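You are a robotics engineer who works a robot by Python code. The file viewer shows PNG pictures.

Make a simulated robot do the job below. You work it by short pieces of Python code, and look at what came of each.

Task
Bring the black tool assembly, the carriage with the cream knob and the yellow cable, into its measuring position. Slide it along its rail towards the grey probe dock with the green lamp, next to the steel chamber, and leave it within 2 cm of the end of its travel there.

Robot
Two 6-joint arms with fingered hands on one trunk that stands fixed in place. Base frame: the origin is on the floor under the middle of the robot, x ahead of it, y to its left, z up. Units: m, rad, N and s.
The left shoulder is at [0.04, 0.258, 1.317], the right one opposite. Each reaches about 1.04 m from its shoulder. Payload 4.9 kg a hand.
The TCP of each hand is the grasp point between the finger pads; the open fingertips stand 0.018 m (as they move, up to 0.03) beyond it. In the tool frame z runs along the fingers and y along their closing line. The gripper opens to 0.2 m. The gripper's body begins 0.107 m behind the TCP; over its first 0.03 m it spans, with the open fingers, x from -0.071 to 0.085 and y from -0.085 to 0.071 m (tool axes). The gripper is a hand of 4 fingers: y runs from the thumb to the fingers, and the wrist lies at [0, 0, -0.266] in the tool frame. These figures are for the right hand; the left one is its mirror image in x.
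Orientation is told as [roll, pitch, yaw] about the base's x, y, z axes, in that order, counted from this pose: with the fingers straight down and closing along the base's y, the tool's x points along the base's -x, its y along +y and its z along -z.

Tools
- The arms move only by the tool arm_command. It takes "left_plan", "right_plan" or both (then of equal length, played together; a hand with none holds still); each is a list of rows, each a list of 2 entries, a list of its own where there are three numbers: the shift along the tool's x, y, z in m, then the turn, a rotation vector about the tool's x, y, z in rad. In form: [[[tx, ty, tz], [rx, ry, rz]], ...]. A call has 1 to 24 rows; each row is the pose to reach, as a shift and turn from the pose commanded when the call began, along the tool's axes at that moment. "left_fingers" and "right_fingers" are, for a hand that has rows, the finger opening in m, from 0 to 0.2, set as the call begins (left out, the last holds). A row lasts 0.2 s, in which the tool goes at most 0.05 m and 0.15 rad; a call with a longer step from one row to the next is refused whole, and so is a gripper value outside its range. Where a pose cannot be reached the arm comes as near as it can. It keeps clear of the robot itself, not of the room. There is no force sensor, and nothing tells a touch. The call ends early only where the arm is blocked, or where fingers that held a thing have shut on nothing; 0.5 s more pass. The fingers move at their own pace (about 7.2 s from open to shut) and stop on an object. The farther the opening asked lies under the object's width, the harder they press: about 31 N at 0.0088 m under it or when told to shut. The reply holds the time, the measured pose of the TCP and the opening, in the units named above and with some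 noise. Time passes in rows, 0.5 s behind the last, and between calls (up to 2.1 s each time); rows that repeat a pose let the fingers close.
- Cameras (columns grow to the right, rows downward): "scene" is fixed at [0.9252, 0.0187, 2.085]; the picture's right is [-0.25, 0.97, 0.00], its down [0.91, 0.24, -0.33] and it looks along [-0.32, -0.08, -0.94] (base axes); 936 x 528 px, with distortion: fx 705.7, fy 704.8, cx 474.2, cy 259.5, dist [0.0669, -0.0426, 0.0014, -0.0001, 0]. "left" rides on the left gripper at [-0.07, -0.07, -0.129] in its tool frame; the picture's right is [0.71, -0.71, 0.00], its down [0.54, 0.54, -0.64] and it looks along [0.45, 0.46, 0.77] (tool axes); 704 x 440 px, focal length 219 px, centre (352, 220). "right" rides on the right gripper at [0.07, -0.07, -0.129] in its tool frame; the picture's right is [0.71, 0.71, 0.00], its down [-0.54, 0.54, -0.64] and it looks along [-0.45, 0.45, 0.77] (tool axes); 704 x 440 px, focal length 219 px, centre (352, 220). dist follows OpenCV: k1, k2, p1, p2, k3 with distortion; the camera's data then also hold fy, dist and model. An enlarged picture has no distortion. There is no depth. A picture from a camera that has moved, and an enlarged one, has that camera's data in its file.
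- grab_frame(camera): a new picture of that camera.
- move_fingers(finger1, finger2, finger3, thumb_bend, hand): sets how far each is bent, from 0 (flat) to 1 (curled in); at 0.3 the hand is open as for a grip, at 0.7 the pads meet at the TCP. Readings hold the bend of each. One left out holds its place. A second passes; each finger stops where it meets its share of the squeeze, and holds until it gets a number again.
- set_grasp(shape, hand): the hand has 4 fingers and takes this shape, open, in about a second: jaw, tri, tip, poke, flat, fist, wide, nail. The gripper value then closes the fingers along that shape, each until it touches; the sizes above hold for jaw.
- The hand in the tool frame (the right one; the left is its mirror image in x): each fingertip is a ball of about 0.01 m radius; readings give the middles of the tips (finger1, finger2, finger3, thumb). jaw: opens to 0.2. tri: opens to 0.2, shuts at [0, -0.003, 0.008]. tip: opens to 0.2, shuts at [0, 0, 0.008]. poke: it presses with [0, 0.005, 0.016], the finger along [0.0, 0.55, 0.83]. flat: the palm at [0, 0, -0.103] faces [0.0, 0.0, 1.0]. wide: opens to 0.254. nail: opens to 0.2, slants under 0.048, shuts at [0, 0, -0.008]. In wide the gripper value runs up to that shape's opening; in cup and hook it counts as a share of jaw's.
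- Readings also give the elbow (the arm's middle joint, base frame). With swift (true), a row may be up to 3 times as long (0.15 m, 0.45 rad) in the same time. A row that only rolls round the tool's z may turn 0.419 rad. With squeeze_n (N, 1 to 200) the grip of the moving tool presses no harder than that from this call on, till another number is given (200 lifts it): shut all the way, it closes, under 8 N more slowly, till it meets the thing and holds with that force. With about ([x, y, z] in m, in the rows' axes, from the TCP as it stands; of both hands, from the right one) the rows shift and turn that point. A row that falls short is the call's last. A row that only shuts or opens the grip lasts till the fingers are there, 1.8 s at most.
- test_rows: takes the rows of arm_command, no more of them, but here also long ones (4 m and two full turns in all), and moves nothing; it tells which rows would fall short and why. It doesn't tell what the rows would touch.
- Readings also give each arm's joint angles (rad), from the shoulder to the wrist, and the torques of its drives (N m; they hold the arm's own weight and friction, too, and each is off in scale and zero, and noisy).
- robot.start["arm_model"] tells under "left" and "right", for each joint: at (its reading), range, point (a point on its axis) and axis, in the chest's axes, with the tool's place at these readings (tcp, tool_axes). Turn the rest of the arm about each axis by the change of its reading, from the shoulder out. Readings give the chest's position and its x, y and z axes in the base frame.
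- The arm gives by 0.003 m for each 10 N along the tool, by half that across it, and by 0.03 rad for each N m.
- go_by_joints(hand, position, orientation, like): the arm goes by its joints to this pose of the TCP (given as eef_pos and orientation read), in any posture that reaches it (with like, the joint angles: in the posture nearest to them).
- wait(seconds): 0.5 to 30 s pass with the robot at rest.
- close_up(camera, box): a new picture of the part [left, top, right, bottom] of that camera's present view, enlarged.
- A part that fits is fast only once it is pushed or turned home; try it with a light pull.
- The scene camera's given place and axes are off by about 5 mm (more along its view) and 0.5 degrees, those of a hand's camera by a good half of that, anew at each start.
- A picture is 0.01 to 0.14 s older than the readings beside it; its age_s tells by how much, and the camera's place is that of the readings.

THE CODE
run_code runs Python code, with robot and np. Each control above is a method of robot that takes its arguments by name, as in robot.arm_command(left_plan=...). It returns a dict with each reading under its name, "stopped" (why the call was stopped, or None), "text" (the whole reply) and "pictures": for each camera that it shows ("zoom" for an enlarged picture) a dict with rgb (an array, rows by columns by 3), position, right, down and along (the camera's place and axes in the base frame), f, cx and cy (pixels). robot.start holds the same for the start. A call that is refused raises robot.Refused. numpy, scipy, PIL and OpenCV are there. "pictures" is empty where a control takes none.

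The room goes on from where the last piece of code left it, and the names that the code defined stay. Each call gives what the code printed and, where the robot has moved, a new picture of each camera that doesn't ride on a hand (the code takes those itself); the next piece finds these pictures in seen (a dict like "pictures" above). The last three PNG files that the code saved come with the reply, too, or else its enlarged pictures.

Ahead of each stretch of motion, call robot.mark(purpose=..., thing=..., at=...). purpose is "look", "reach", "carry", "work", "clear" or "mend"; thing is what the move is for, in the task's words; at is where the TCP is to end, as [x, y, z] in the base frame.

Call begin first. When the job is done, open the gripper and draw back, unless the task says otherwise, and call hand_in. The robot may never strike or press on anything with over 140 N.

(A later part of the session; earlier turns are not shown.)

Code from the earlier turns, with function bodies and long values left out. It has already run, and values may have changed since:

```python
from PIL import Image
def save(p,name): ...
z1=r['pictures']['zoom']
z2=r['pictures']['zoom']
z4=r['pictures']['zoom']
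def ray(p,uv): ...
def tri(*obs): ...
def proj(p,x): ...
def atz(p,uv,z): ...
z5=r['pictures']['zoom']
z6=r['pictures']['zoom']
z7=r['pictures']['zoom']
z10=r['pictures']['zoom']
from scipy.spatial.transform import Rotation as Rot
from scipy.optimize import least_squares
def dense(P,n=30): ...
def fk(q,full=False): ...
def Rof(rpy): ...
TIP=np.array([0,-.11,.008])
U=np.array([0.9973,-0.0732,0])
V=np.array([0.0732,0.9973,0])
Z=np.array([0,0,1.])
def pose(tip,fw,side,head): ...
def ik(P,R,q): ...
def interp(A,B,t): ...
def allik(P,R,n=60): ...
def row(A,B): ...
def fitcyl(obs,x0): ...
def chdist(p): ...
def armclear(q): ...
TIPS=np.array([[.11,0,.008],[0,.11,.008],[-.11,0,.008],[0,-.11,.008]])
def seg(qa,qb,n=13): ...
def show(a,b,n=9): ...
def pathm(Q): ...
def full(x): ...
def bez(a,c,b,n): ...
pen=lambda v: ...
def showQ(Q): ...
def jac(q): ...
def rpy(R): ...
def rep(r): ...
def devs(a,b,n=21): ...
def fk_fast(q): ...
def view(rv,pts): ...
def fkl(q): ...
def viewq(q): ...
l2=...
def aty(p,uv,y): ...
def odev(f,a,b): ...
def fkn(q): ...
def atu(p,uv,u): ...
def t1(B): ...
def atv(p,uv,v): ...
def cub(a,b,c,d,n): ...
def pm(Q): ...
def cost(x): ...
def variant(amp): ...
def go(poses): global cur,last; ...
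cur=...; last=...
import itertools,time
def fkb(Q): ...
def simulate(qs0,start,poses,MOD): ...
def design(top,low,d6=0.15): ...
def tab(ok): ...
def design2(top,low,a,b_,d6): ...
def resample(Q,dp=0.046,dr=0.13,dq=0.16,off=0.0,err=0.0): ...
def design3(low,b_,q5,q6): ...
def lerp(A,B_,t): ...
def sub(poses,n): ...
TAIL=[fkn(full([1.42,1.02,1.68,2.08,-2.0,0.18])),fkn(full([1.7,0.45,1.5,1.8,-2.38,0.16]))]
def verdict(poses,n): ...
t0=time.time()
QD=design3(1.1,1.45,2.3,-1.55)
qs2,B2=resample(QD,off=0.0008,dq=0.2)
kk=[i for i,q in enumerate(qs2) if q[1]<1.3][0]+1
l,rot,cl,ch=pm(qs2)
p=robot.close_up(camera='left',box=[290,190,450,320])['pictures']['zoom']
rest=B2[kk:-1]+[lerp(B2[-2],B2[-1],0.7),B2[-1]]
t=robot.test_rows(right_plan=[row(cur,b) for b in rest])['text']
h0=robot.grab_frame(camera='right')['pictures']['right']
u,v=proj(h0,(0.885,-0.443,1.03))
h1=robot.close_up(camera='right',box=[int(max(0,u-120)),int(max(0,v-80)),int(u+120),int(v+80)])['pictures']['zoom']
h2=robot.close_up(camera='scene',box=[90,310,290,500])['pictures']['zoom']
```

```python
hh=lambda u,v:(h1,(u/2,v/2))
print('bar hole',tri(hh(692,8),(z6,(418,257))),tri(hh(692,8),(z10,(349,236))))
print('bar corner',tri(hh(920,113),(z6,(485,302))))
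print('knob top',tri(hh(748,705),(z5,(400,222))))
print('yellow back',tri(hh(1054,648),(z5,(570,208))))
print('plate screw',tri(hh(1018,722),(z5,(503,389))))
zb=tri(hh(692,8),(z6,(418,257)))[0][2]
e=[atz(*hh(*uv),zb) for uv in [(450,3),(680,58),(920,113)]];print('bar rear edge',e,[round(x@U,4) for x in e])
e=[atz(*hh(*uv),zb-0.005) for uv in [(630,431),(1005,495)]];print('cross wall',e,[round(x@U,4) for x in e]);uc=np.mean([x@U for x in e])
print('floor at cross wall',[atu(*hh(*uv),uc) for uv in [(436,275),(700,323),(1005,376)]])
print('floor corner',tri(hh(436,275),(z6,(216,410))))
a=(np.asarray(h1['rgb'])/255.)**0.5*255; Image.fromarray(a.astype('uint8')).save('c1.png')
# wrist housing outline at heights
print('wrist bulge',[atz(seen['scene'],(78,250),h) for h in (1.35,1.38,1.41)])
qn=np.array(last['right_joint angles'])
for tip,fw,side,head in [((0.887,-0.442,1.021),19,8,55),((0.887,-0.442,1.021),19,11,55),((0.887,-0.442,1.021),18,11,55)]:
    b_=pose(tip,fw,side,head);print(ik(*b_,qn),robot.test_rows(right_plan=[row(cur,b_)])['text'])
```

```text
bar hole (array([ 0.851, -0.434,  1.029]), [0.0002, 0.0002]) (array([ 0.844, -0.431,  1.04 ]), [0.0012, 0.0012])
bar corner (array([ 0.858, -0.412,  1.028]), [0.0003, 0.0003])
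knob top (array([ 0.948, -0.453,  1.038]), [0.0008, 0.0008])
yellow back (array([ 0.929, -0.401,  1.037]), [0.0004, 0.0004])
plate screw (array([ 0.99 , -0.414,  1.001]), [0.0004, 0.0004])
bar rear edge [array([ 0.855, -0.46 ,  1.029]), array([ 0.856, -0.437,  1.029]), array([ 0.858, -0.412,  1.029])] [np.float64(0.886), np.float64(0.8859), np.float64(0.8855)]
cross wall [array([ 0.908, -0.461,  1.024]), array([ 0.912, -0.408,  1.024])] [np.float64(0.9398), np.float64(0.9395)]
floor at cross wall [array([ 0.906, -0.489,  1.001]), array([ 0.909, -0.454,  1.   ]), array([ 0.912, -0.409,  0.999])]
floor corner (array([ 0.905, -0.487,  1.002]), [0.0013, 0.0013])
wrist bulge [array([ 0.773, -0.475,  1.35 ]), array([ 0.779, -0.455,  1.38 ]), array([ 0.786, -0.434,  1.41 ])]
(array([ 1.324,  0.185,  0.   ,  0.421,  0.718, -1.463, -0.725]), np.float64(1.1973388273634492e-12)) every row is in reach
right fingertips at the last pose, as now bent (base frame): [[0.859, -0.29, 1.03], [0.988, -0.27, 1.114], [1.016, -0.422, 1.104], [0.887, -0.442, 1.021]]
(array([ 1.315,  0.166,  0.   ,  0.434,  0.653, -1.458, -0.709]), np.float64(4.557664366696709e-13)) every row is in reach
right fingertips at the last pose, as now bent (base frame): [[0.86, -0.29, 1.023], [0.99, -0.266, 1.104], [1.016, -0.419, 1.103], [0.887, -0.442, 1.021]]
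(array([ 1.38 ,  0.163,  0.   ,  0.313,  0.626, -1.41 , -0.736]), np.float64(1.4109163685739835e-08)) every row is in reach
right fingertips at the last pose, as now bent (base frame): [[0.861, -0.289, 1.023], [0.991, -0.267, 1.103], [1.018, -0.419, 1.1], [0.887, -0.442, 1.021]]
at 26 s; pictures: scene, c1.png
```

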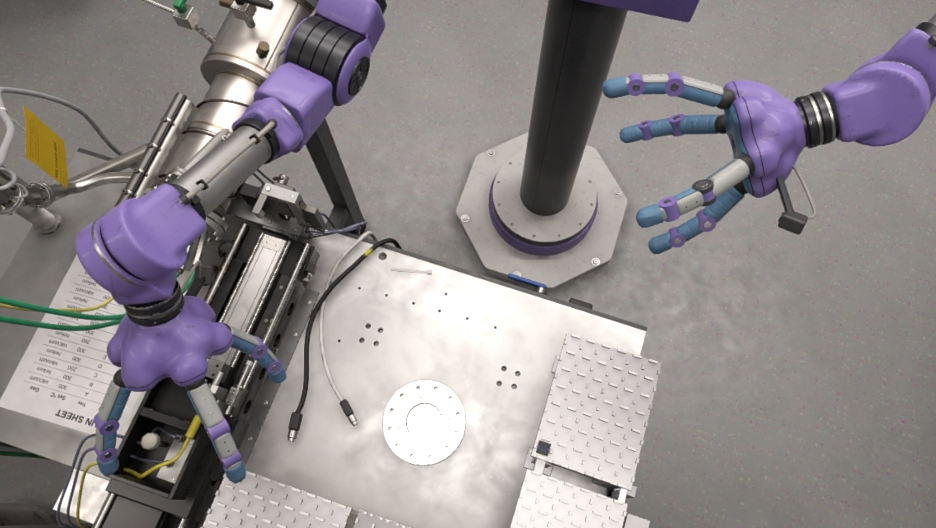

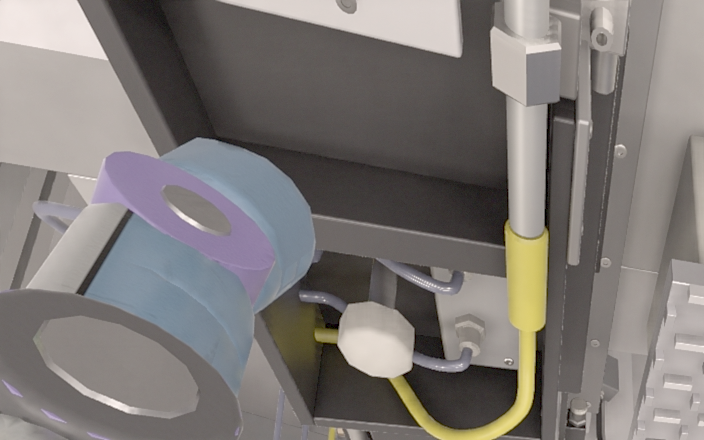

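```python
OB={'holeR':[('s',z6,(418,257)),('a',z10,(349,236)),('b',)+hh(692,8)],
'corner':[('s',z6,(485,302)),('a',z10,(397,251)),('b',)+hh(920,113)],
'knob':[('s',z5,(405,225)),('a',z10,(257,331)),('b',)+hh(752,680)],
'pscrew':[('s',z5,(503,389)),('a',z10,(331,316)),('b',)+hh(1018,722)],
'holeL':[('s',z6,(290,212)),('a',z10,(255,214))],
'thole':[('s',z2,(771,266)),('a',z4,(584,211))],
'tie':[('s',z2,(888,306)),('a',z4,(684,257))],
'hex':[('s',z7,(419,116)),('a',z4,(374,309))],
'dscrew':[('s',z7,(515,147)),('a',z4,(450,333))],
'rscrew':[('s',z7,(415,332)),('a',z4,(313,234))],
'arm':[('s',z7,(370,213)),('a',z4,(331,364))]}
names=list(OB);X0=np.array([tri(*[(o[1],o[2]) for o in OB[n]])[0] for n in names])
def adj(p,x):
    C=np.c_[p['right'],p['down'],p['along']];C2=C@Rot.from_rotvec(x[3:6]).as_matrix();q=dict(p);q.update(position=p['position']+C@x[:3],right=C2[:,0],down=C2[:,1],along=C2[:,2]);return q
sig=np.r_[.005,.005,.008,[.007]*3,[.002]*3,[.004]*3,[.0006]*3,[.0015]*3,[.0006]*3,[.0015]*3]
def f(x):
    c=x[:24]*sig;X=x[24:].reshape(-1,3);res=list(x[:24])
    for i,n in enumerate(names):
        for k_,p,uv in OB[n]:
            pp=adj(p,{'s':c[:6],'a':c[6:12]+c[12:18],'b':c[6:12]+c[18:24]}[k_]);res+=list((proj(pp,X[i])-uv)/1.5)
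    return res
s=least_squares(f,np.r_[np.zeros(24),X0.ravel()]);print(s.cost,s.x[:24])
sd=np.sqrt(np.diag(np.linalg.inv(s.jac.T@s.jac)))[24:].reshape(-1,3);XB=dict(zip(names,s.x[24:].reshape(-1,3)))
for i,n in enumerate(names): print(n,XB[n].round(4).tolist(),sd[i].round(4).tolist())
cS=s.x[:6]*sig[:6];cH=s.x[6:12]*sig[6:12]
S_=lambda p:adj(p,cS)
zb=XB['holeR'][2];zr=XB['rscrew'][2]
for pts in ([(z7,(327,263)),(z6,(383,105)),(z5,(240,452))],[(z7,(577,342)),(z6,(700,300)),(z1,(488,505))]):
    e=[atz(S_(p),uv,zr-0.003) for p,uv in pts];d=e[2]-e[0];print('rod',e,(d[1]/d[0]).round(4))
print('floor',tri((adj(h1,cH),(218,137.5)),(S_(z6),(216,410))))
print('stop screw u',atz(S_(z7),(572,491),0.94)@U,'side plate u',atz(S_(z5),(825,152),0.945)@U,atz(S_(z5),(825,152),0.945)@V,atz(S_(z7),(572,491),0.94)@V)
print('probe u',atz(S_(z7),(392,225),1.04)@U,'sample u',atz(S_(z6),(450,183),1.02)@U)
print('dock plate edge u',atz(S_(z7),(400,262),0.98)@U,'carriage front u',atz(S_(z6),(640,198),0.975)@U,'rod end u',atz(S_(z7),(329,257),0.951)@U,'bar rear u',XB['corner']@U,'dock arm u',XB['arm']@U)
```

```text
4.302201971264158 [-0.229 -0.283  0.313  0.542  0.016 -0.241  0.184 -0.112  0.294  0.427 -1.09   0.598 -0.321 -0.184  0.023  0.25  -0.379  0.176  0.376  0.151  0.065 -0.09  -0.03   0.048]
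holeR [0.8465, -0.4323, 1.0367] [0.0024, 0.0022, 0.0032]
corner [0.8535, -0.4105, 1.0353] [0.0024, 0.0021, 0.0032]
knob [0.9427, -0.4525, 1.0364] [0.0027, 0.0022, 0.0032]
pscrew [0.9843, -0.414, 1.0044] [0.0029, 0.0023, 0.0034]
holeL [0.8437, -0.4725, 1.0363] [0.0024, 0.0022, 0.0032]
thole [0.5486, -0.2482, 0.8987] [0.0026, 0.0027, 0.0041]
tie [0.5573, -0.159, 0.9013] [0.0027, 0.0028, 0.0041]
hex [0.5401, -0.4164, 1.0716] [0.0022, 0.0022, 0.003]
dscrew [0.5428, -0.3761, 1.0706] [0.0022, 0.0022, 0.0029]
rscrew [0.5918, -0.4323, 0.957] [0.0024, 0.0024, 0.0036]
arm [0.5832, -0.4214, 1.0699] [0.0022, 0.0022, 0.0029]
rod [array([ 0.571, -0.481,  0.954]), array([ 0.799, -0.496,  0.954]), array([ 1.029, -0.514,  0.954])] -0.072
rod [array([ 0.578, -0.366,  0.954]), array([ 0.831, -0.38 ,  0.954]), array([ 1.038, -0.398,  0.954])] -0.07
floor (array([ 0.9  , -0.484,  1.008]), [0.0005, 0.0005])
stop screw u 0.6617272200000001 side plate u 0.90672177 -0.29240511999999996 -0.30276696
probe u 0.6052675 sample u 0.85300511
dock plate edge u 0.60146684 carriage front u 0.8358916699999999 rod end u 0.60077346 bar rear u 0.8812189984398878 dock arm u 0.6124988953547906
at 26 s; pictures: none, as the robot has not moved
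```

```python
U=np.array([0.9975,-0.0709,0]);U/=np.linalg.norm(U);V=np.array([-U[1],U[0],0])
T0=np.array([0.883,-0.444,1.021])
IN=pose(T0,18.5,10,55)
r=go([interp(cur,IN,t) for t in (0.2,0.45,0.66,0.81,0.92,1.0)])
def pics(tag=''):
    global h3,h4
    h3=robot.close_up(camera='right',box=[110,0,370,162])['pictures']['zoom'];a=(np.asarray(h3['rgb'])/255.)**0.7*255;Image.fromarray(a.astype('uint8')).save('c1.png')
    tip=np.array(last['right_eef_pos'])+Rof(last['right_orientation'])@TIP
    u,v=proj(l2,tip);v=max(v,30)
    h4=robot.close_up(camera='left',box=[int(u-55),int(v-30),int(u+55),int(v+40)])['pictures']['zoom'];a=(np.asarray(h4['rgb'])/255.)**0.7*255;Image.fromarray(a.astype('uint8')).rotate(90,expand=True).save('c2.png')
pics()
```

```text
stopped None t 27.5
  eef_pos [0.9296, -0.3555, 1.0721]
  orientation [0.422, -0.361, -0.687]
  finger_gap 0.1999
  bend [0.3, 0.3, 0.3, 0.3]
  fingertips [[0.1091, 0.0, 0.0066], [0.0, 0.1098, 0.0074], [-0.1088, -0.0004, 0.0082], [0.0, -0.1088, 0.0081]]
  joint angles [1.311, 0.173, 0.0, 0.452, 0.679, -1.492, -0.698]
  joint torques [44.14, 0.93, -0.53, 12.1, 0.53, 0.67, 0.25]
  elbow [0.4032, -0.3225, 1.254]
  thumb at [0.8829, -0.4413, 1.0235]
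  aim [0.9302, -0.3576, 1.0707] [ 0.429 -0.359 -0.69 ]
at 28 s; pictures: scene, c1.png, c2.png
```

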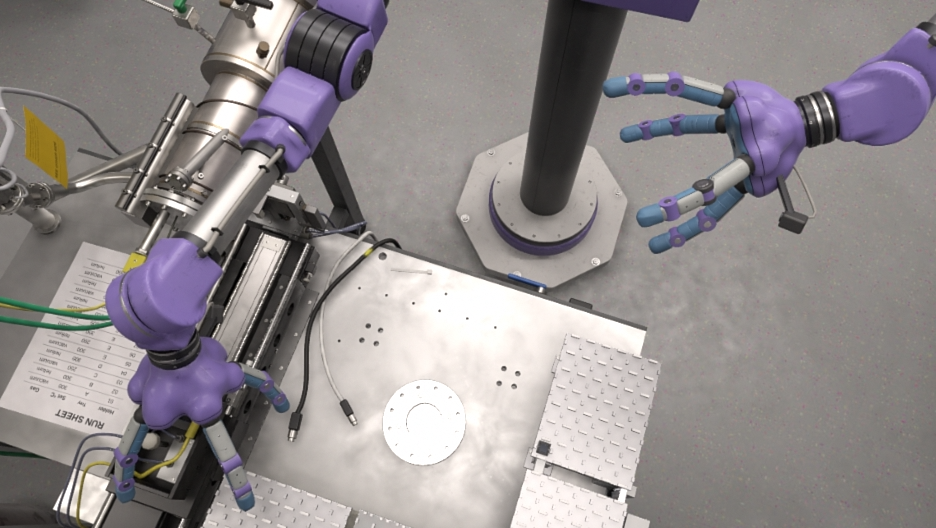

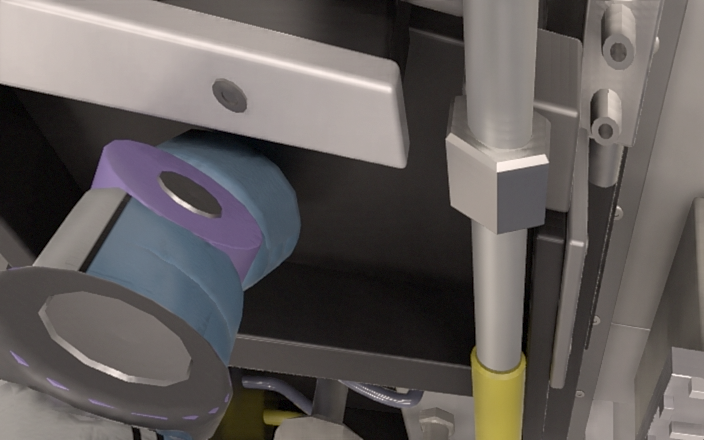

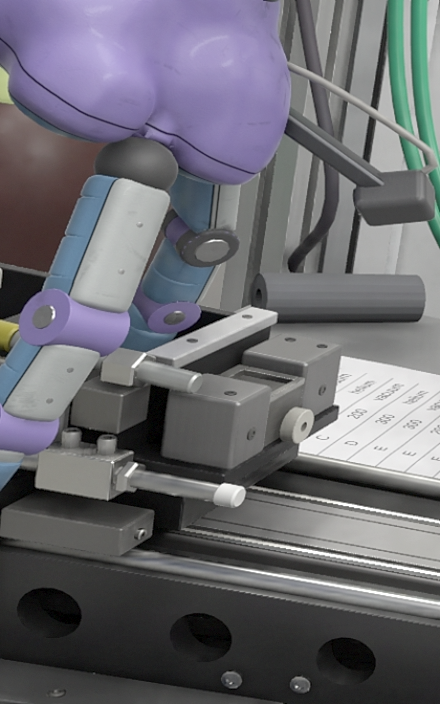

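```python
def pull(s):
    a=min(s/0.24,1)
    return pose(T0-U*s+Z*0.001*min(s/0.01,1),18.5-20*a,10+9*a,55-13*a)
q=np.array(last['right_joint angles'])
for s_ in (0,0.04,0.1,0.16,0.21,0.24,0.265):
    P,R=pull(s_);q,e=ik(P,R,q)
    print(s_,q,'clr %.3f'%armclear(q),'valve %.3f'%pm([q,q])[2][0],'f1',P+R@TIPS[0],'f3',P+R@TIPS[2],'cam',P+R@[.07,-.07,-.129],'elbow',fk_fast(q)[2][3])
print(robot.test_rows(right_plan=[row(cur,pull(s_)) for s_ in np.linspace(0.02,0.27,14)])['text'])
robot.mark(purpose='work',thing='black tool assembly (carriage)',at=list(map(float,pull(0.25)[0])))
r=go([pull(s_) for s_ in (0.005,0.011,0.017,0.024,0.032,0.04)])
pics()
```

```text
0 [ 1.305  0.176  0.     0.456  0.688 -1.488 -0.702] clr 0.238 valve 0.195 f1 [ 0.855 -0.291  1.025] f3 [ 1.014 -0.422  1.102] cam [ 0.781 -0.387  1.129] elbow [ 0.403 -0.323  1.252]
0.04 [ 1.157  0.177  0.     0.748  0.753 -1.724 -0.508] clr 0.200 valve 0.176 f1 [ 0.822 -0.287  1.026] f3 [ 0.979 -0.424  1.096] cam [ 0.75  -0.378  1.134] elbow [ 0.39  -0.324  1.2  ]
0.1 [ 1.021  0.175  0.     1.015  0.836 -1.991 -0.275] clr 0.171 valve 0.167 f1 [ 0.773 -0.282  1.023] f3 [ 0.925 -0.428  1.085] cam [ 0.703 -0.365  1.139] elbow [ 0.371 -0.323  1.153]
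0.16 [ 0.915  0.17   0.     1.218  0.933 -2.243 -0.05 ] clr 0.155 valve 0.167 f1 [ 0.724 -0.277  1.019] f3 [ 0.87  -0.432  1.075] cam [ 0.657 -0.353  1.142] elbow [ 0.351 -0.321  1.119]
0.21 [ 0.835  0.165  0.     1.363  1.043 -2.464  0.156] clr 0.145 valve 0.172 f1 [ 0.682 -0.274  1.015] f3 [ 0.823 -0.435  1.066] cam [ 0.619 -0.342  1.144] elbow [ 0.335 -0.319  1.095]
0.24 [ 0.79   0.162  0.     1.443  1.135 -2.615  0.301] clr 0.142 valve 0.176 f1 [ 0.657 -0.272  1.012] f3 [ 0.794 -0.438  1.061] cam [ 0.596 -0.337  1.144] elbow [ 0.325 -0.318  1.081]
0.265 [ 0.732  0.174  0.     1.548  1.266 -2.745  0.426] clr 0.132 valve 0.178 f1 [ 0.632 -0.271  1.012] f3 [ 0.769 -0.436  1.061] cam [ 0.571 -0.335  1.144] elbow [ 0.31  -0.323  1.066]
every row is in reach
right fingertips at the last pose, as now bent (base frame): [[0.628, -0.271, 1.012], [0.777, -0.281, 1.051], [0.763, -0.435, 1.061], [0.614, -0.424, 1.022]]
stopped None t 29.2
  eef_pos [0.8972, -0.3548, 1.0705]
  orientation [0.385, -0.335, -0.703]
  finger_gap 0.1988
  bend [0.3, 0.3, 0.3, 0.3]
  fingertips [[0.1091, 0.0, 0.0066], [0.0, 0.1098, 0.0074], [-0.1088, -0.0004, 0.0082], [0.0, -0.1088, 0.0081]]
  joint angles [1.157, 0.176, 0.0, 0.754, 0.759, -1.726, -0.524]
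  joint torques [40.18, 3.09, -0.33, 10.24, -0.12, -0.66, 0.64]
  elbow [0.3914, -0.3211, 1.2005]
  thumb at [0.8461, -0.4397, 1.0248]
  aim [0.8967, -0.3564, 1.068] [ 0.383 -0.327 -0.72 ]
at 29 s; pictures: scene, c1.png, c2.png
```

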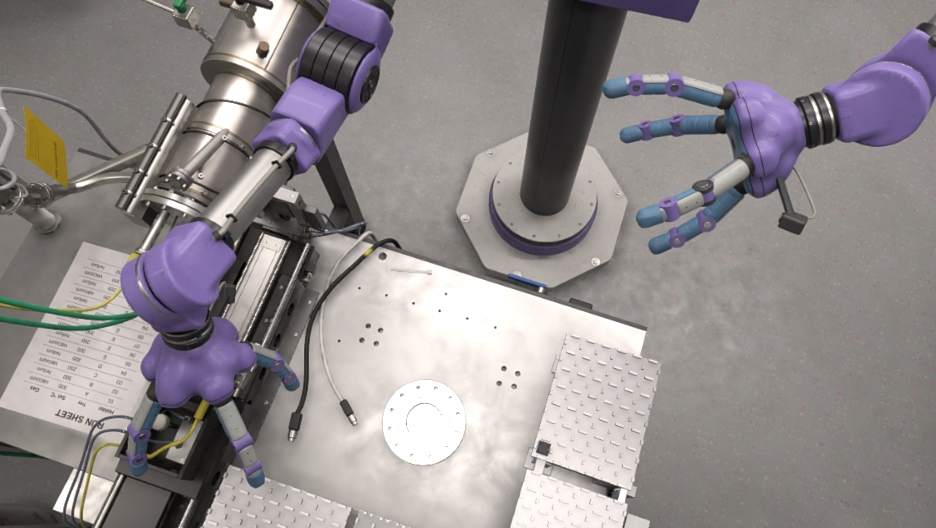

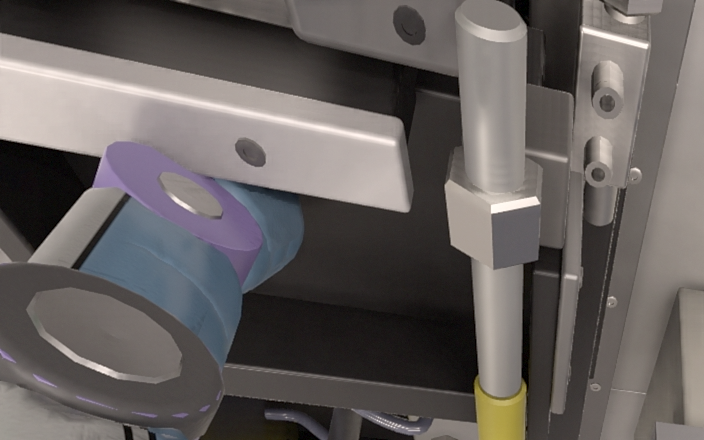

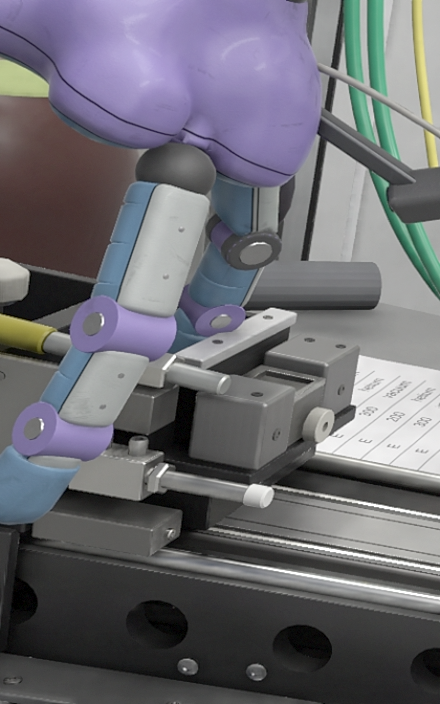

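```python
print('moved so far',XB['holeR']@U-atz(adj(h3,cH),(250,151),zb)@U)
r=go([pull(s_) for s_ in (0.048,0.06,0.076,0.094,0.112,0.13,0.148,0.166,0.183,0.198,0.211,0.221,0.228,0.232)])
pics()
h5=robot.close_up(camera='scene',box=[170,170,370,400])['pictures']['zoom'];save(h5,'c3.png')
```

```text
moved so far 0.026274417618066592
stopped None t 32.6
  eef_pos [0.7295, -0.3539, 1.0461]
  orientation [0.145, -0.23, -0.854]
  finger_gap 0.1995
  bend [0.3, 0.3, 0.3, 0.3]
  fingertips [[0.1091, 0.0, 0.0066], [0.0, 0.1098, 0.0074], [-0.1088, -0.0004, 0.0082], [0.0001, -0.1101, 0.0072]]
  joint angles [0.805, 0.166, 0.0, 1.422, 1.117, -2.578, 0.243]
  joint torques [35.34, 1.87, -0.28, 9.84, 0.21, -0.03, 0.8]
  elbow [0.327, -0.3187, 1.0875]
  thumb at [0.6515, -0.4287, 1.0237]
  aim [0.7306, -0.3543, 1.0454] [ 0.147 -0.229 -0.874]
at 33 s; pictures: scene, c1.png, c2.png, c3.png
```

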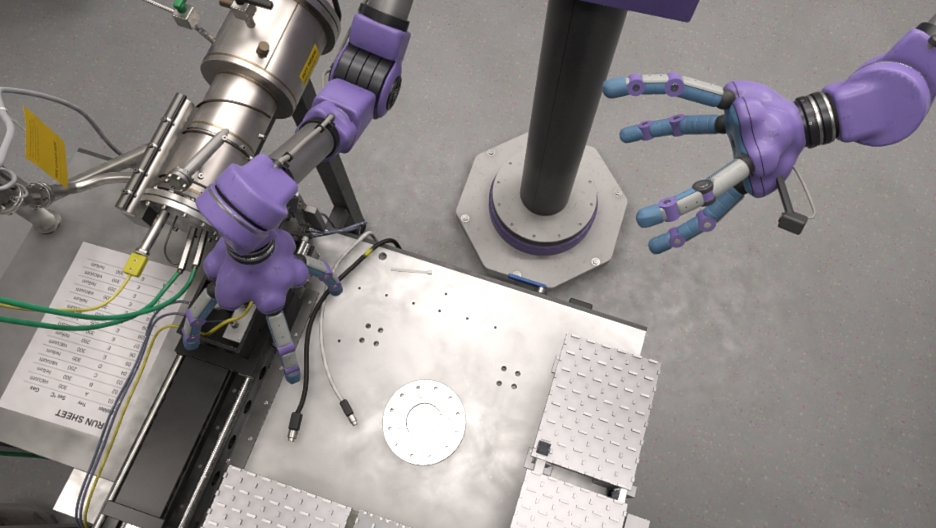

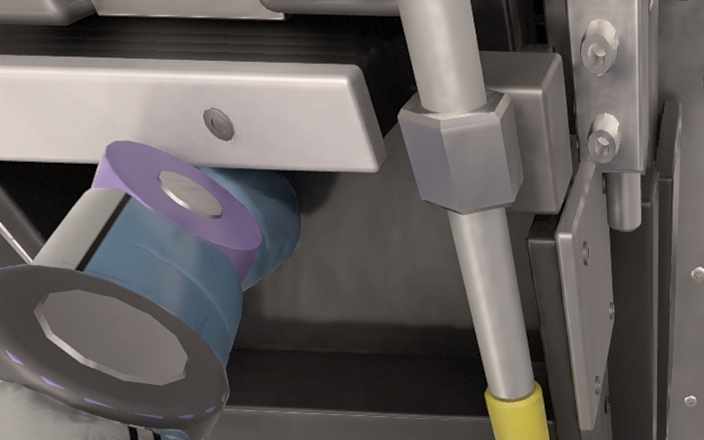

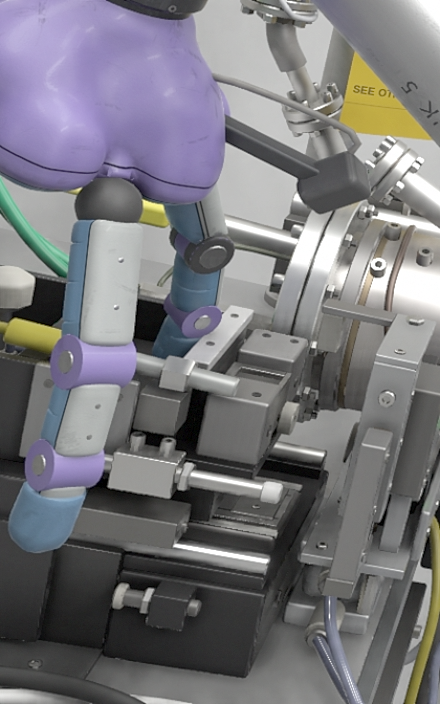

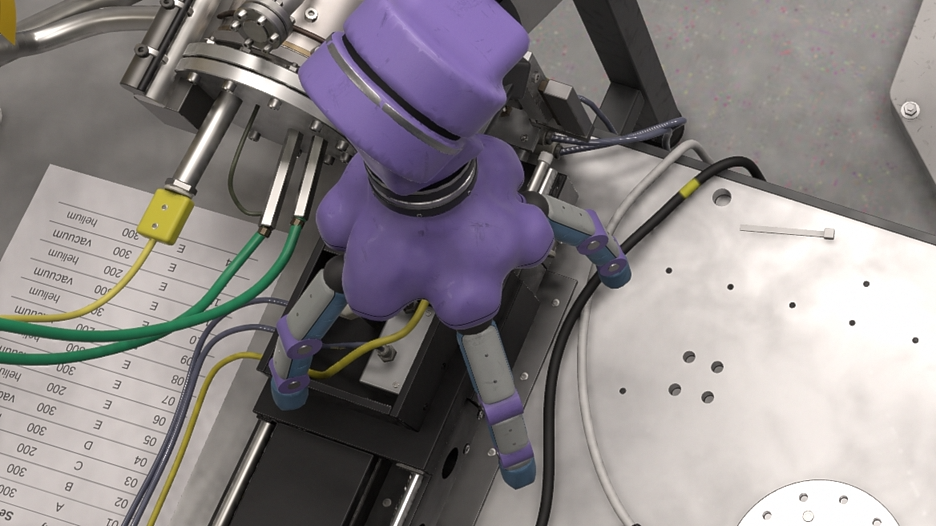

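```python
def moved(uv): return XB['holeR']@U-atz(adj(h3,cH),uv,zb)@U
print('moved so far',moved((219,123)),'by scene',(atz(S_(z5),(503,389),1.0044)-atz(S_(h5),(393,386),1.0044))@U)
ur=lambda x,y:(703-y,x)
for n,xy,v_ in [('plate',(52,592),-0.30),('screw',(112,596),-0.30),('rod tip',(282,494),-0.315),('dock block',(343,497),-0.315),('knuckle',(222,300),-0.378),('dock arm',(323,305),-0.375)]:
    x=atv(h4,ur(*xy),v_);print(n,x,round(x@U,4))
u,v=proj(l2,(0.62,-0.36,0.98))
BOX=[int(u-38),int(v-32),int(u+38),int(v+32)]
h6=robot.close_up(camera='left',box=BOX)['pictures']['zoom'];a=(np.asarray(h6['rgb'])/255.)**0.6*255;Image.fromarray(a.astype('uint8')).rotate(90,expand=True).resize((660,1056),Image.LANCZOS).save('c1.png')
```

```text
moved so far 0.21596252209961442 by scene 0.2153806397874492
plate [ 0.674 -0.349  0.931] 0.697
screw [ 0.649 -0.347  0.934] 0.672
rod tip [ 0.589 -0.358  0.991] 0.6129
dock block [ 0.562 -0.356  0.996] 0.5858
knuckle [ 0.641 -0.424  1.054] 0.6694
dock arm [ 0.594 -0.418  1.063] 0.6221
at 33 s; pictures: c1.png
```

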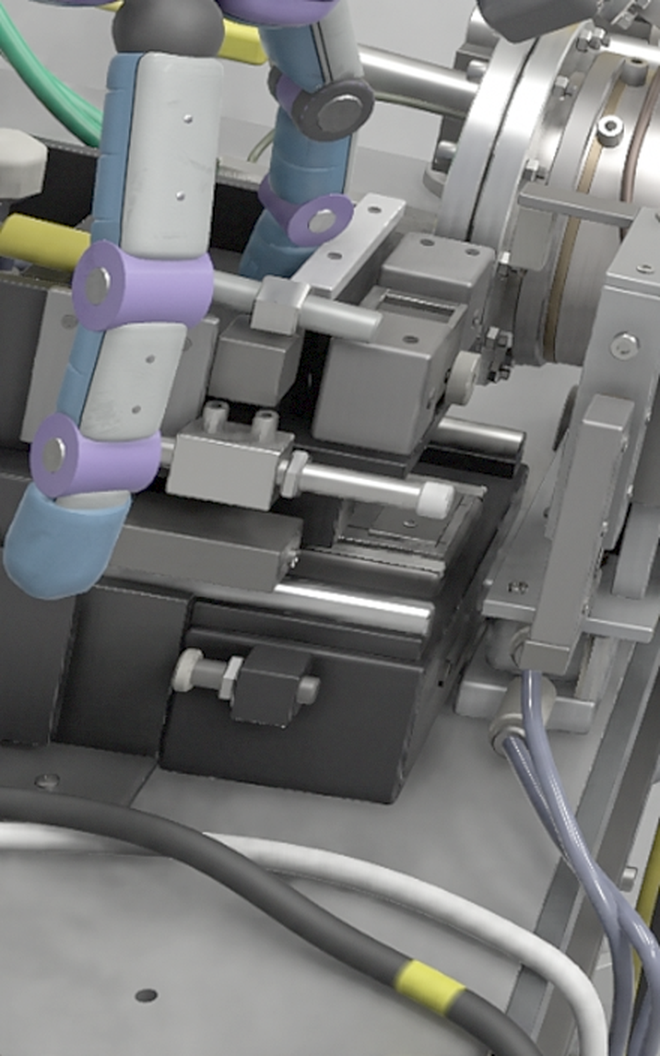

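```python
robot.mark(purpose='work',thing='black tool assembly (carriage)',at=list(map(float,pull(0.263)[0])))
r=go([pull(s_) for s_ in (0.237,0.244,0.251,0.256,0.260,0.263)])
def pics2():
    global h3,h5,h6
    h3=robot.close_up(camera='right',box=[110,0,370,162])['pictures']['zoom'];a=(np.asarray(h3['rgb'])/255.)**0.7*255;Image.fromarray(a.astype('uint8')).save('c1.png')
    h6=robot.close_up(camera='left',box=BOX)['pictures']['zoom'];a=(np.asarray(h6['rgb'])/255.)**0.6*255;Image.fromarray(a.astype('uint8')).rotate(90,expand=True).resize((660,1056),Image.LANCZOS).save('c2.png')
    h5=robot.close_up(camera='scene',box=[170,170,370,400])['pictures']['zoom'];save(h5,'c3.png')
pics2()
```

```text
stopped None t 34.2
  eef_pos [0.7019, -0.3519, 1.0445]
  orientation [0.129, -0.229, -0.856]
  finger_gap 0.1993
  bend [0.3, 0.3, 0.3, 0.3]
  fingertips [[0.1091, 0.0, 0.0066], [0.0, 0.1098, 0.0074], [-0.1088, -0.0004, 0.0082], [-0.0006, -0.1085, 0.0075]]
  joint angles [0.742, 0.171, 0.0, 1.536, 1.255, -2.737, 0.393]
  joint torques [31.24, 3.16, -0.35, 8.79, -0.09, -0.1, 0.97]
  elbow [0.3138, -0.3223, 1.0702]
  thumb at [0.6249, -0.4259, 1.0238]
  aim [0.7006, -0.3527, 1.0443] [ 0.137 -0.227 -0.881]
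at 34 s; pictures: scene, c1.png, c2.png, c3.png
```

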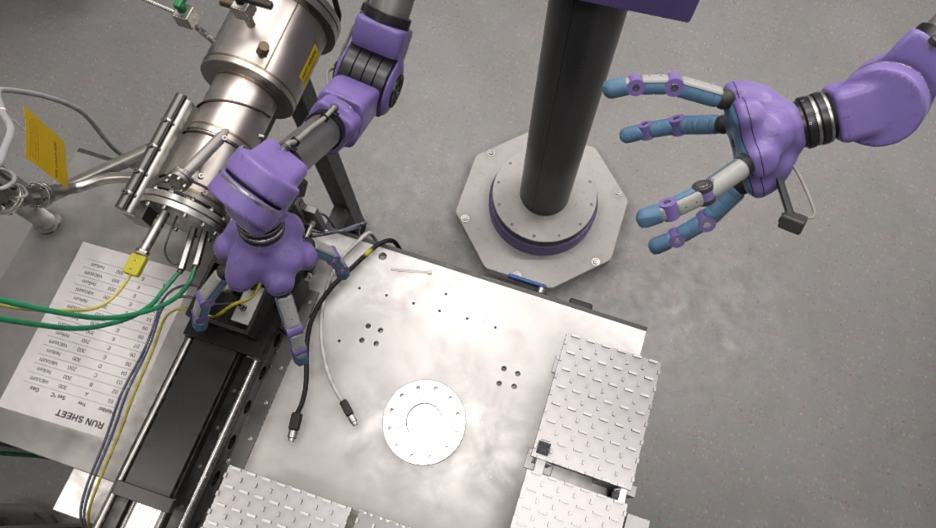

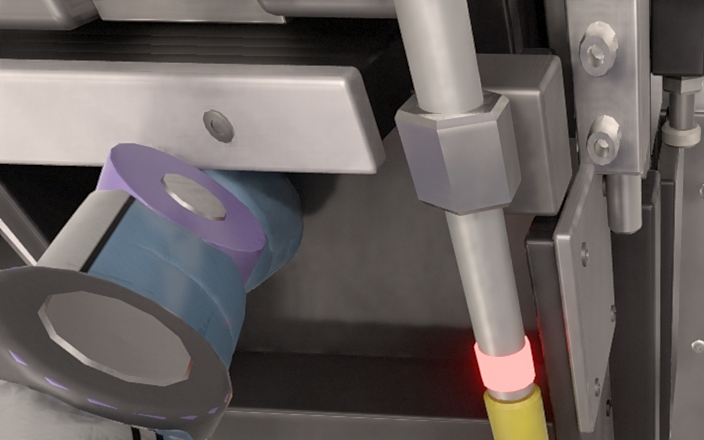

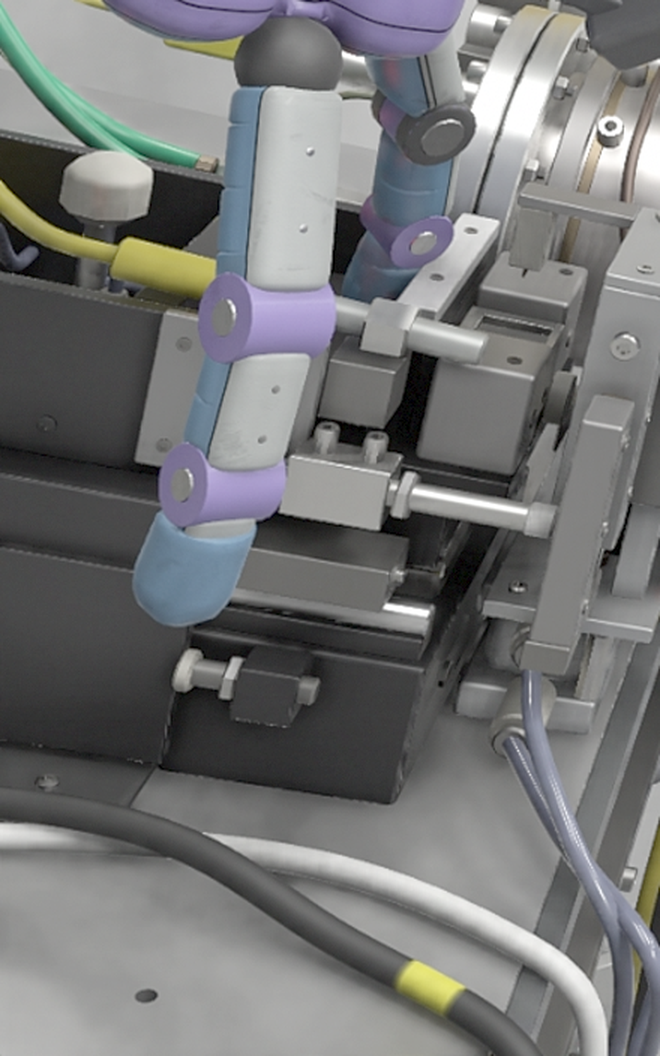

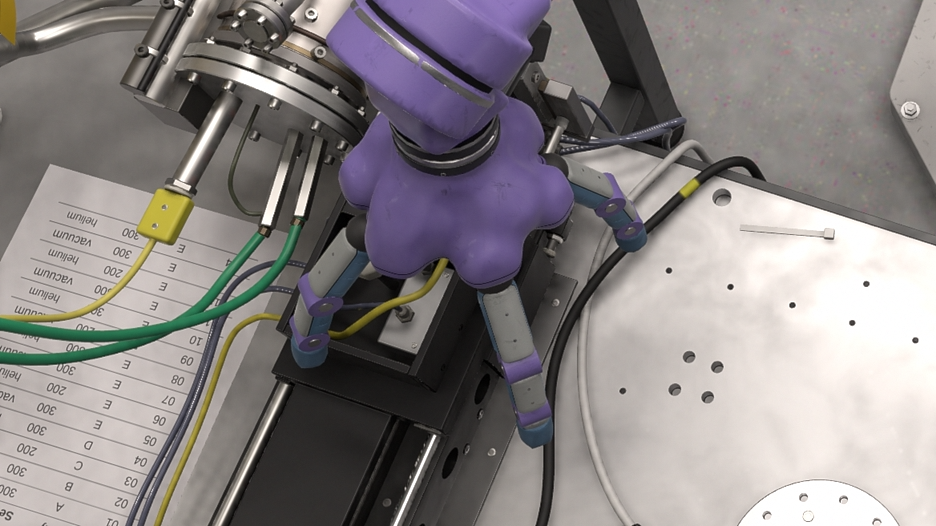

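```python
TE=T0-U*0.263+Z*0.001
out=[pose(TE+U*du+V*dv+Z*dz,fw,19,42) for du,dv,dz,fw in [(0.007,0,0.002,-1.5),(0.012,0.002,0.014,-1.5),(0.016,0.008,0.036,-0.5),(0.024,0.018,0.066,2.5),(0.036,0.03,0.098,6),(0.05,0.042,0.126,9.5),(0.06,0.05,0.143,12),(0.064,0.053,0.149,13)]]
q=np.array(last['right_joint angles']);ok=True
for b_ in out:
    q,e=ik(*b_,q);c_=armclear(q);print(q,round(c_,3));ok&=c_>0.125 and q[5]>-2.8
t=robot.test_rows(right_plan=[row(cur,b_) for b_ in out])['text'];print(t)
assert ok and t.startswith('every')
robot.mark(purpose='clear',thing='black tool assembly (carriage)',at=list(map(float,out[-1][0])))
r=go(out)
pics2()
p=robot.close_up(camera='left',box=[270,70,420,270])['pictures']['zoom'];Image.fromarray(p['rgb']).rotate(90,expand=True).resize((660,1056),Image.LANCZOS).save('c1.png')
```

```text
[ 0.756  0.169  0.     1.512  1.224 -2.706  0.386] 0.136
[ 0.787  0.162  0.     1.492  1.243 -2.738  0.41 ] 0.141
[ 0.822  0.149  0.     1.495  1.296 -2.812  0.473] 0.149
[ 0.862  0.127  0.     1.517  1.316 -2.856  0.508] 0.161
[ 0.912  0.1    0.     1.524  1.283 -2.848  0.494] 0.177
[ 0.959  0.072  0.     1.519  1.201 -2.786  0.43 ] 0.193
[ 0.986  0.055  0.     1.515  1.133 -2.728  0.373] 0.203
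[ 0.996  0.048  0.     1.513  1.106 -2.702  0.349] 0.206
every row is in reach
right fingertips at the last pose, as now bent (base frame): [[0.698, -0.223, 1.162], [0.835, -0.226, 1.236], [0.824, -0.381, 1.245], [0.689, -0.376, 1.171]]
Traceback (most recent call last):
  File "code56", line 8, in <module>
    assert ok and t.startswith('every')
           ^^^^^^^^^^^^^^^^^^^^^^^^^^^^
AssertionError
at 34 s; pictures: scene
```

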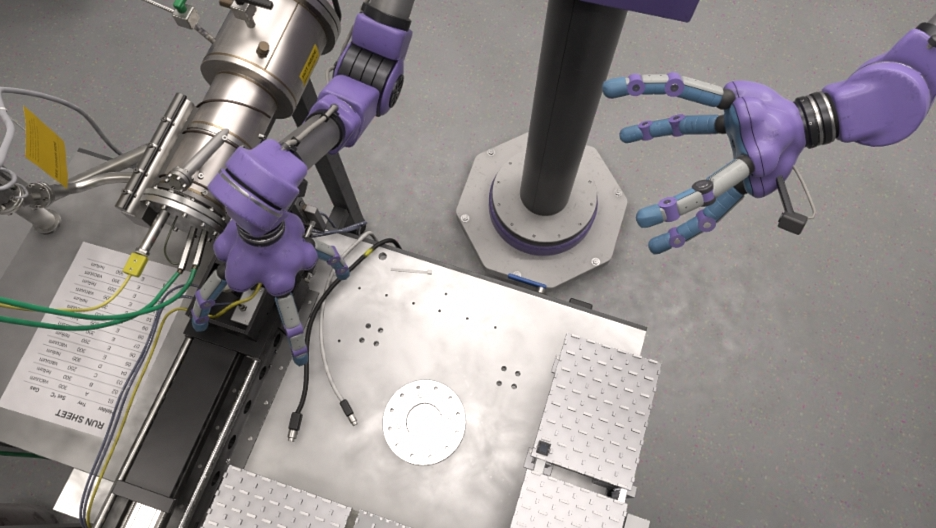

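```python
out=[pose(TE+U*du+V*dv+Z*dz,fw,19,42) for du,dv,dz,fw in [(0.007,0,0.002,-1.5),(0.013,0.002,0.014,-1),(0.019,0.008,0.036,1.5),(0.029,0.018,0.066,5.5),(0.041,0.03,0.098,9.5),(0.054,0.042,0.126,13),(0.063,0.05,0.143,15),(0.066,0.053,0.149,15.7)]]
q=np.array(last['right_joint angles']);ok=True
for b_ in out:
    q,e=ik(*b_,q);c_=armclear(q);print(q,round(c_,3));ok&=c_>0.125 and q[5]>-2.8
t=robot.test_rows(right_plan=[row(cur,b_) for b_ in out])['text'];print(t)
assert ok and t.startswith('every')
robot.mark(purpose='clear',thing='black tool assembly (carriage)',at=list(map(float,out[-1][0])))
r=go(out)
pics2()
p=robot.close_up(camera='left',box=[270,70,420,270])['pictures']['zoom'];Image.fromarray(p['rgb']).rotate(90,expand=True).resize((660,1056),Image.LANCZOS).save('c1.png')
```

```text
[ 0.756  0.169  0.     1.512  1.224 -2.706  0.386] 0.136
[ 0.784  0.163  0.     1.498  1.23  -2.722  0.396] 0.141
[ 0.808  0.152  0.     1.523  1.24  -2.745  0.413] 0.147
[ 0.841  0.131  0.     1.556  1.221 -2.743  0.405] 0.158
[ 0.885  0.104  0.     1.573  1.181 -2.725  0.381] 0.172
[ 0.929  0.077  0.     1.573  1.119 -2.683  0.337] 0.187
[ 0.96   0.058  0.     1.563  1.073 -2.649  0.303] 0.198
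[ 0.97   0.051  0.     1.56   1.058 -2.637  0.292] 0.202
every row is in reach
right fingertips at the last pose, as now bent (base frame): [[0.7, -0.223, 1.162], [0.833, -0.225, 1.242], [0.823, -0.38, 1.251], [0.691, -0.377, 1.171]]
stopped None t 36.2
  eef_pos [0.7581, -0.2989, 1.2117]
  orientation [0.36, -0.416, -0.906]
  finger_gap 0.1999
  bend [0.3, 0.3, 0.3, 0.3]
  fingertips [[0.1091, 0.0, 0.0066], [0.0, 0.1098, 0.0074], [-0.1088, -0.0004, 0.0082], [-0.0002, -0.1104, 0.0077]]
  joint angles [0.972, 0.049, 0.0, 1.557, 1.059, -2.639, 0.298]
  joint torques [38.35, 0.83, -0.14, 8.95, 0.02, 0.4, 0.05]
  elbow [0.3671, -0.2762, 1.1355]
  thumb at [0.6905, -0.3758, 1.1696]
  aim [0.7573, -0.3005, 1.2133] [ 0.36  -0.418 -0.904]
at 36 s; pictures: scene, c2.png, c3.png, c1.png
```

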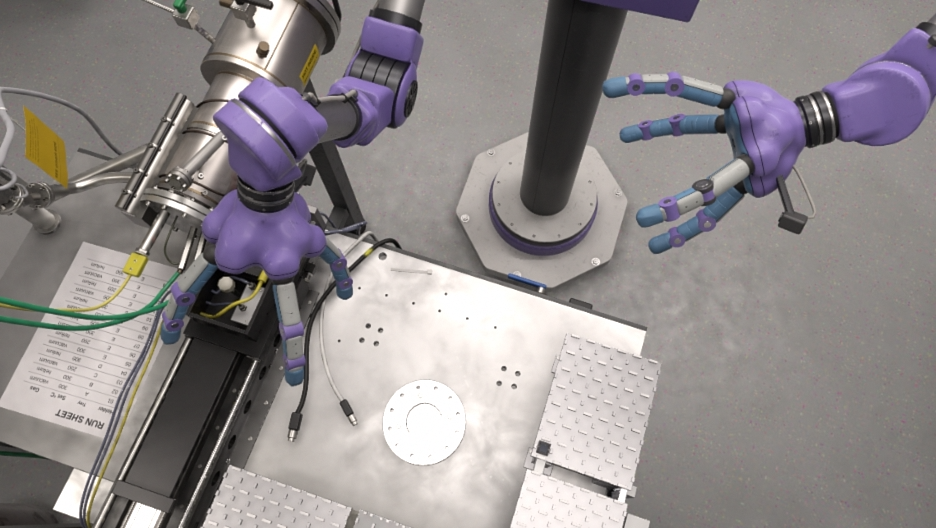

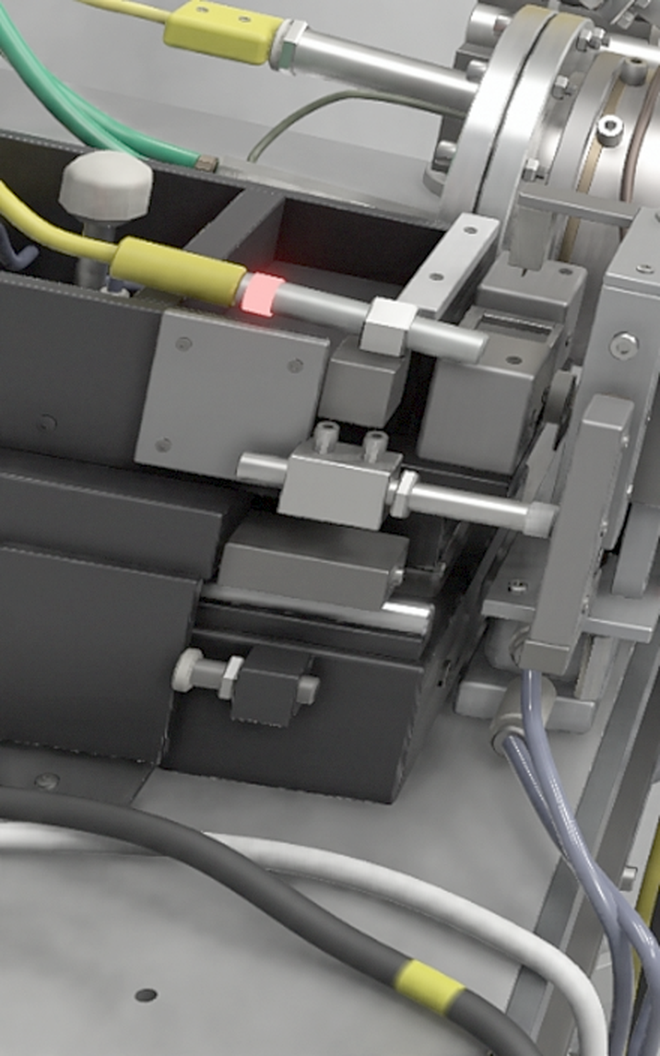

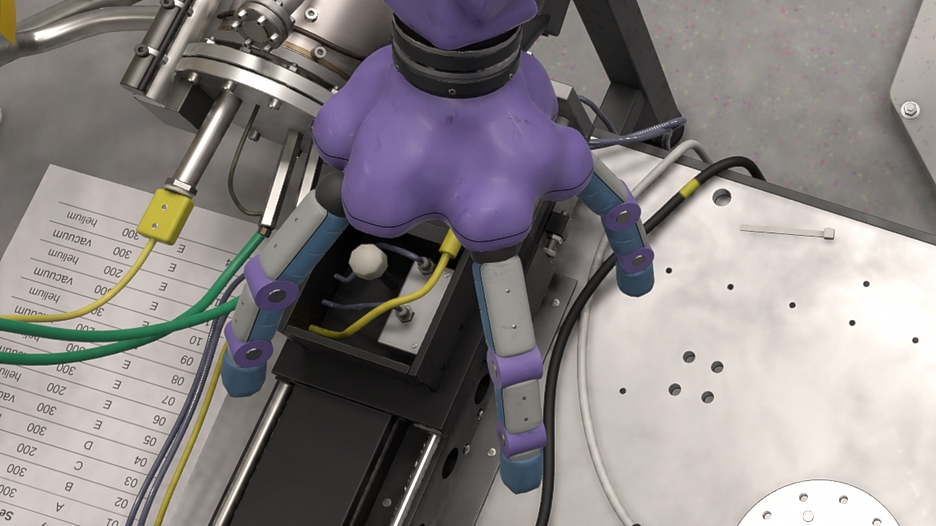

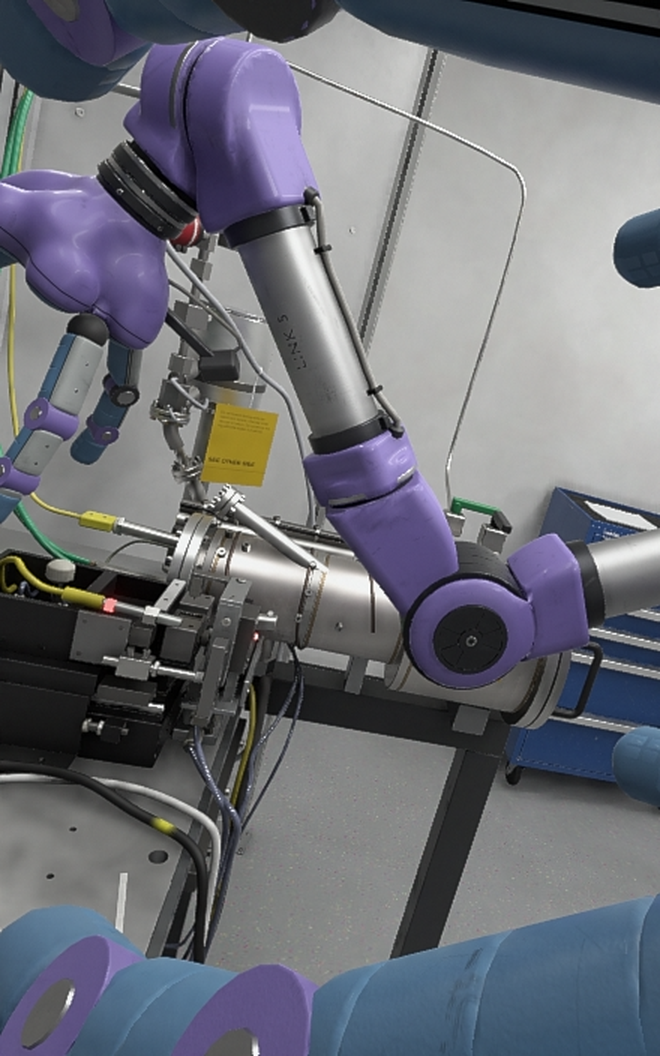

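Request:
hand_in()

```text
Handed in.
```

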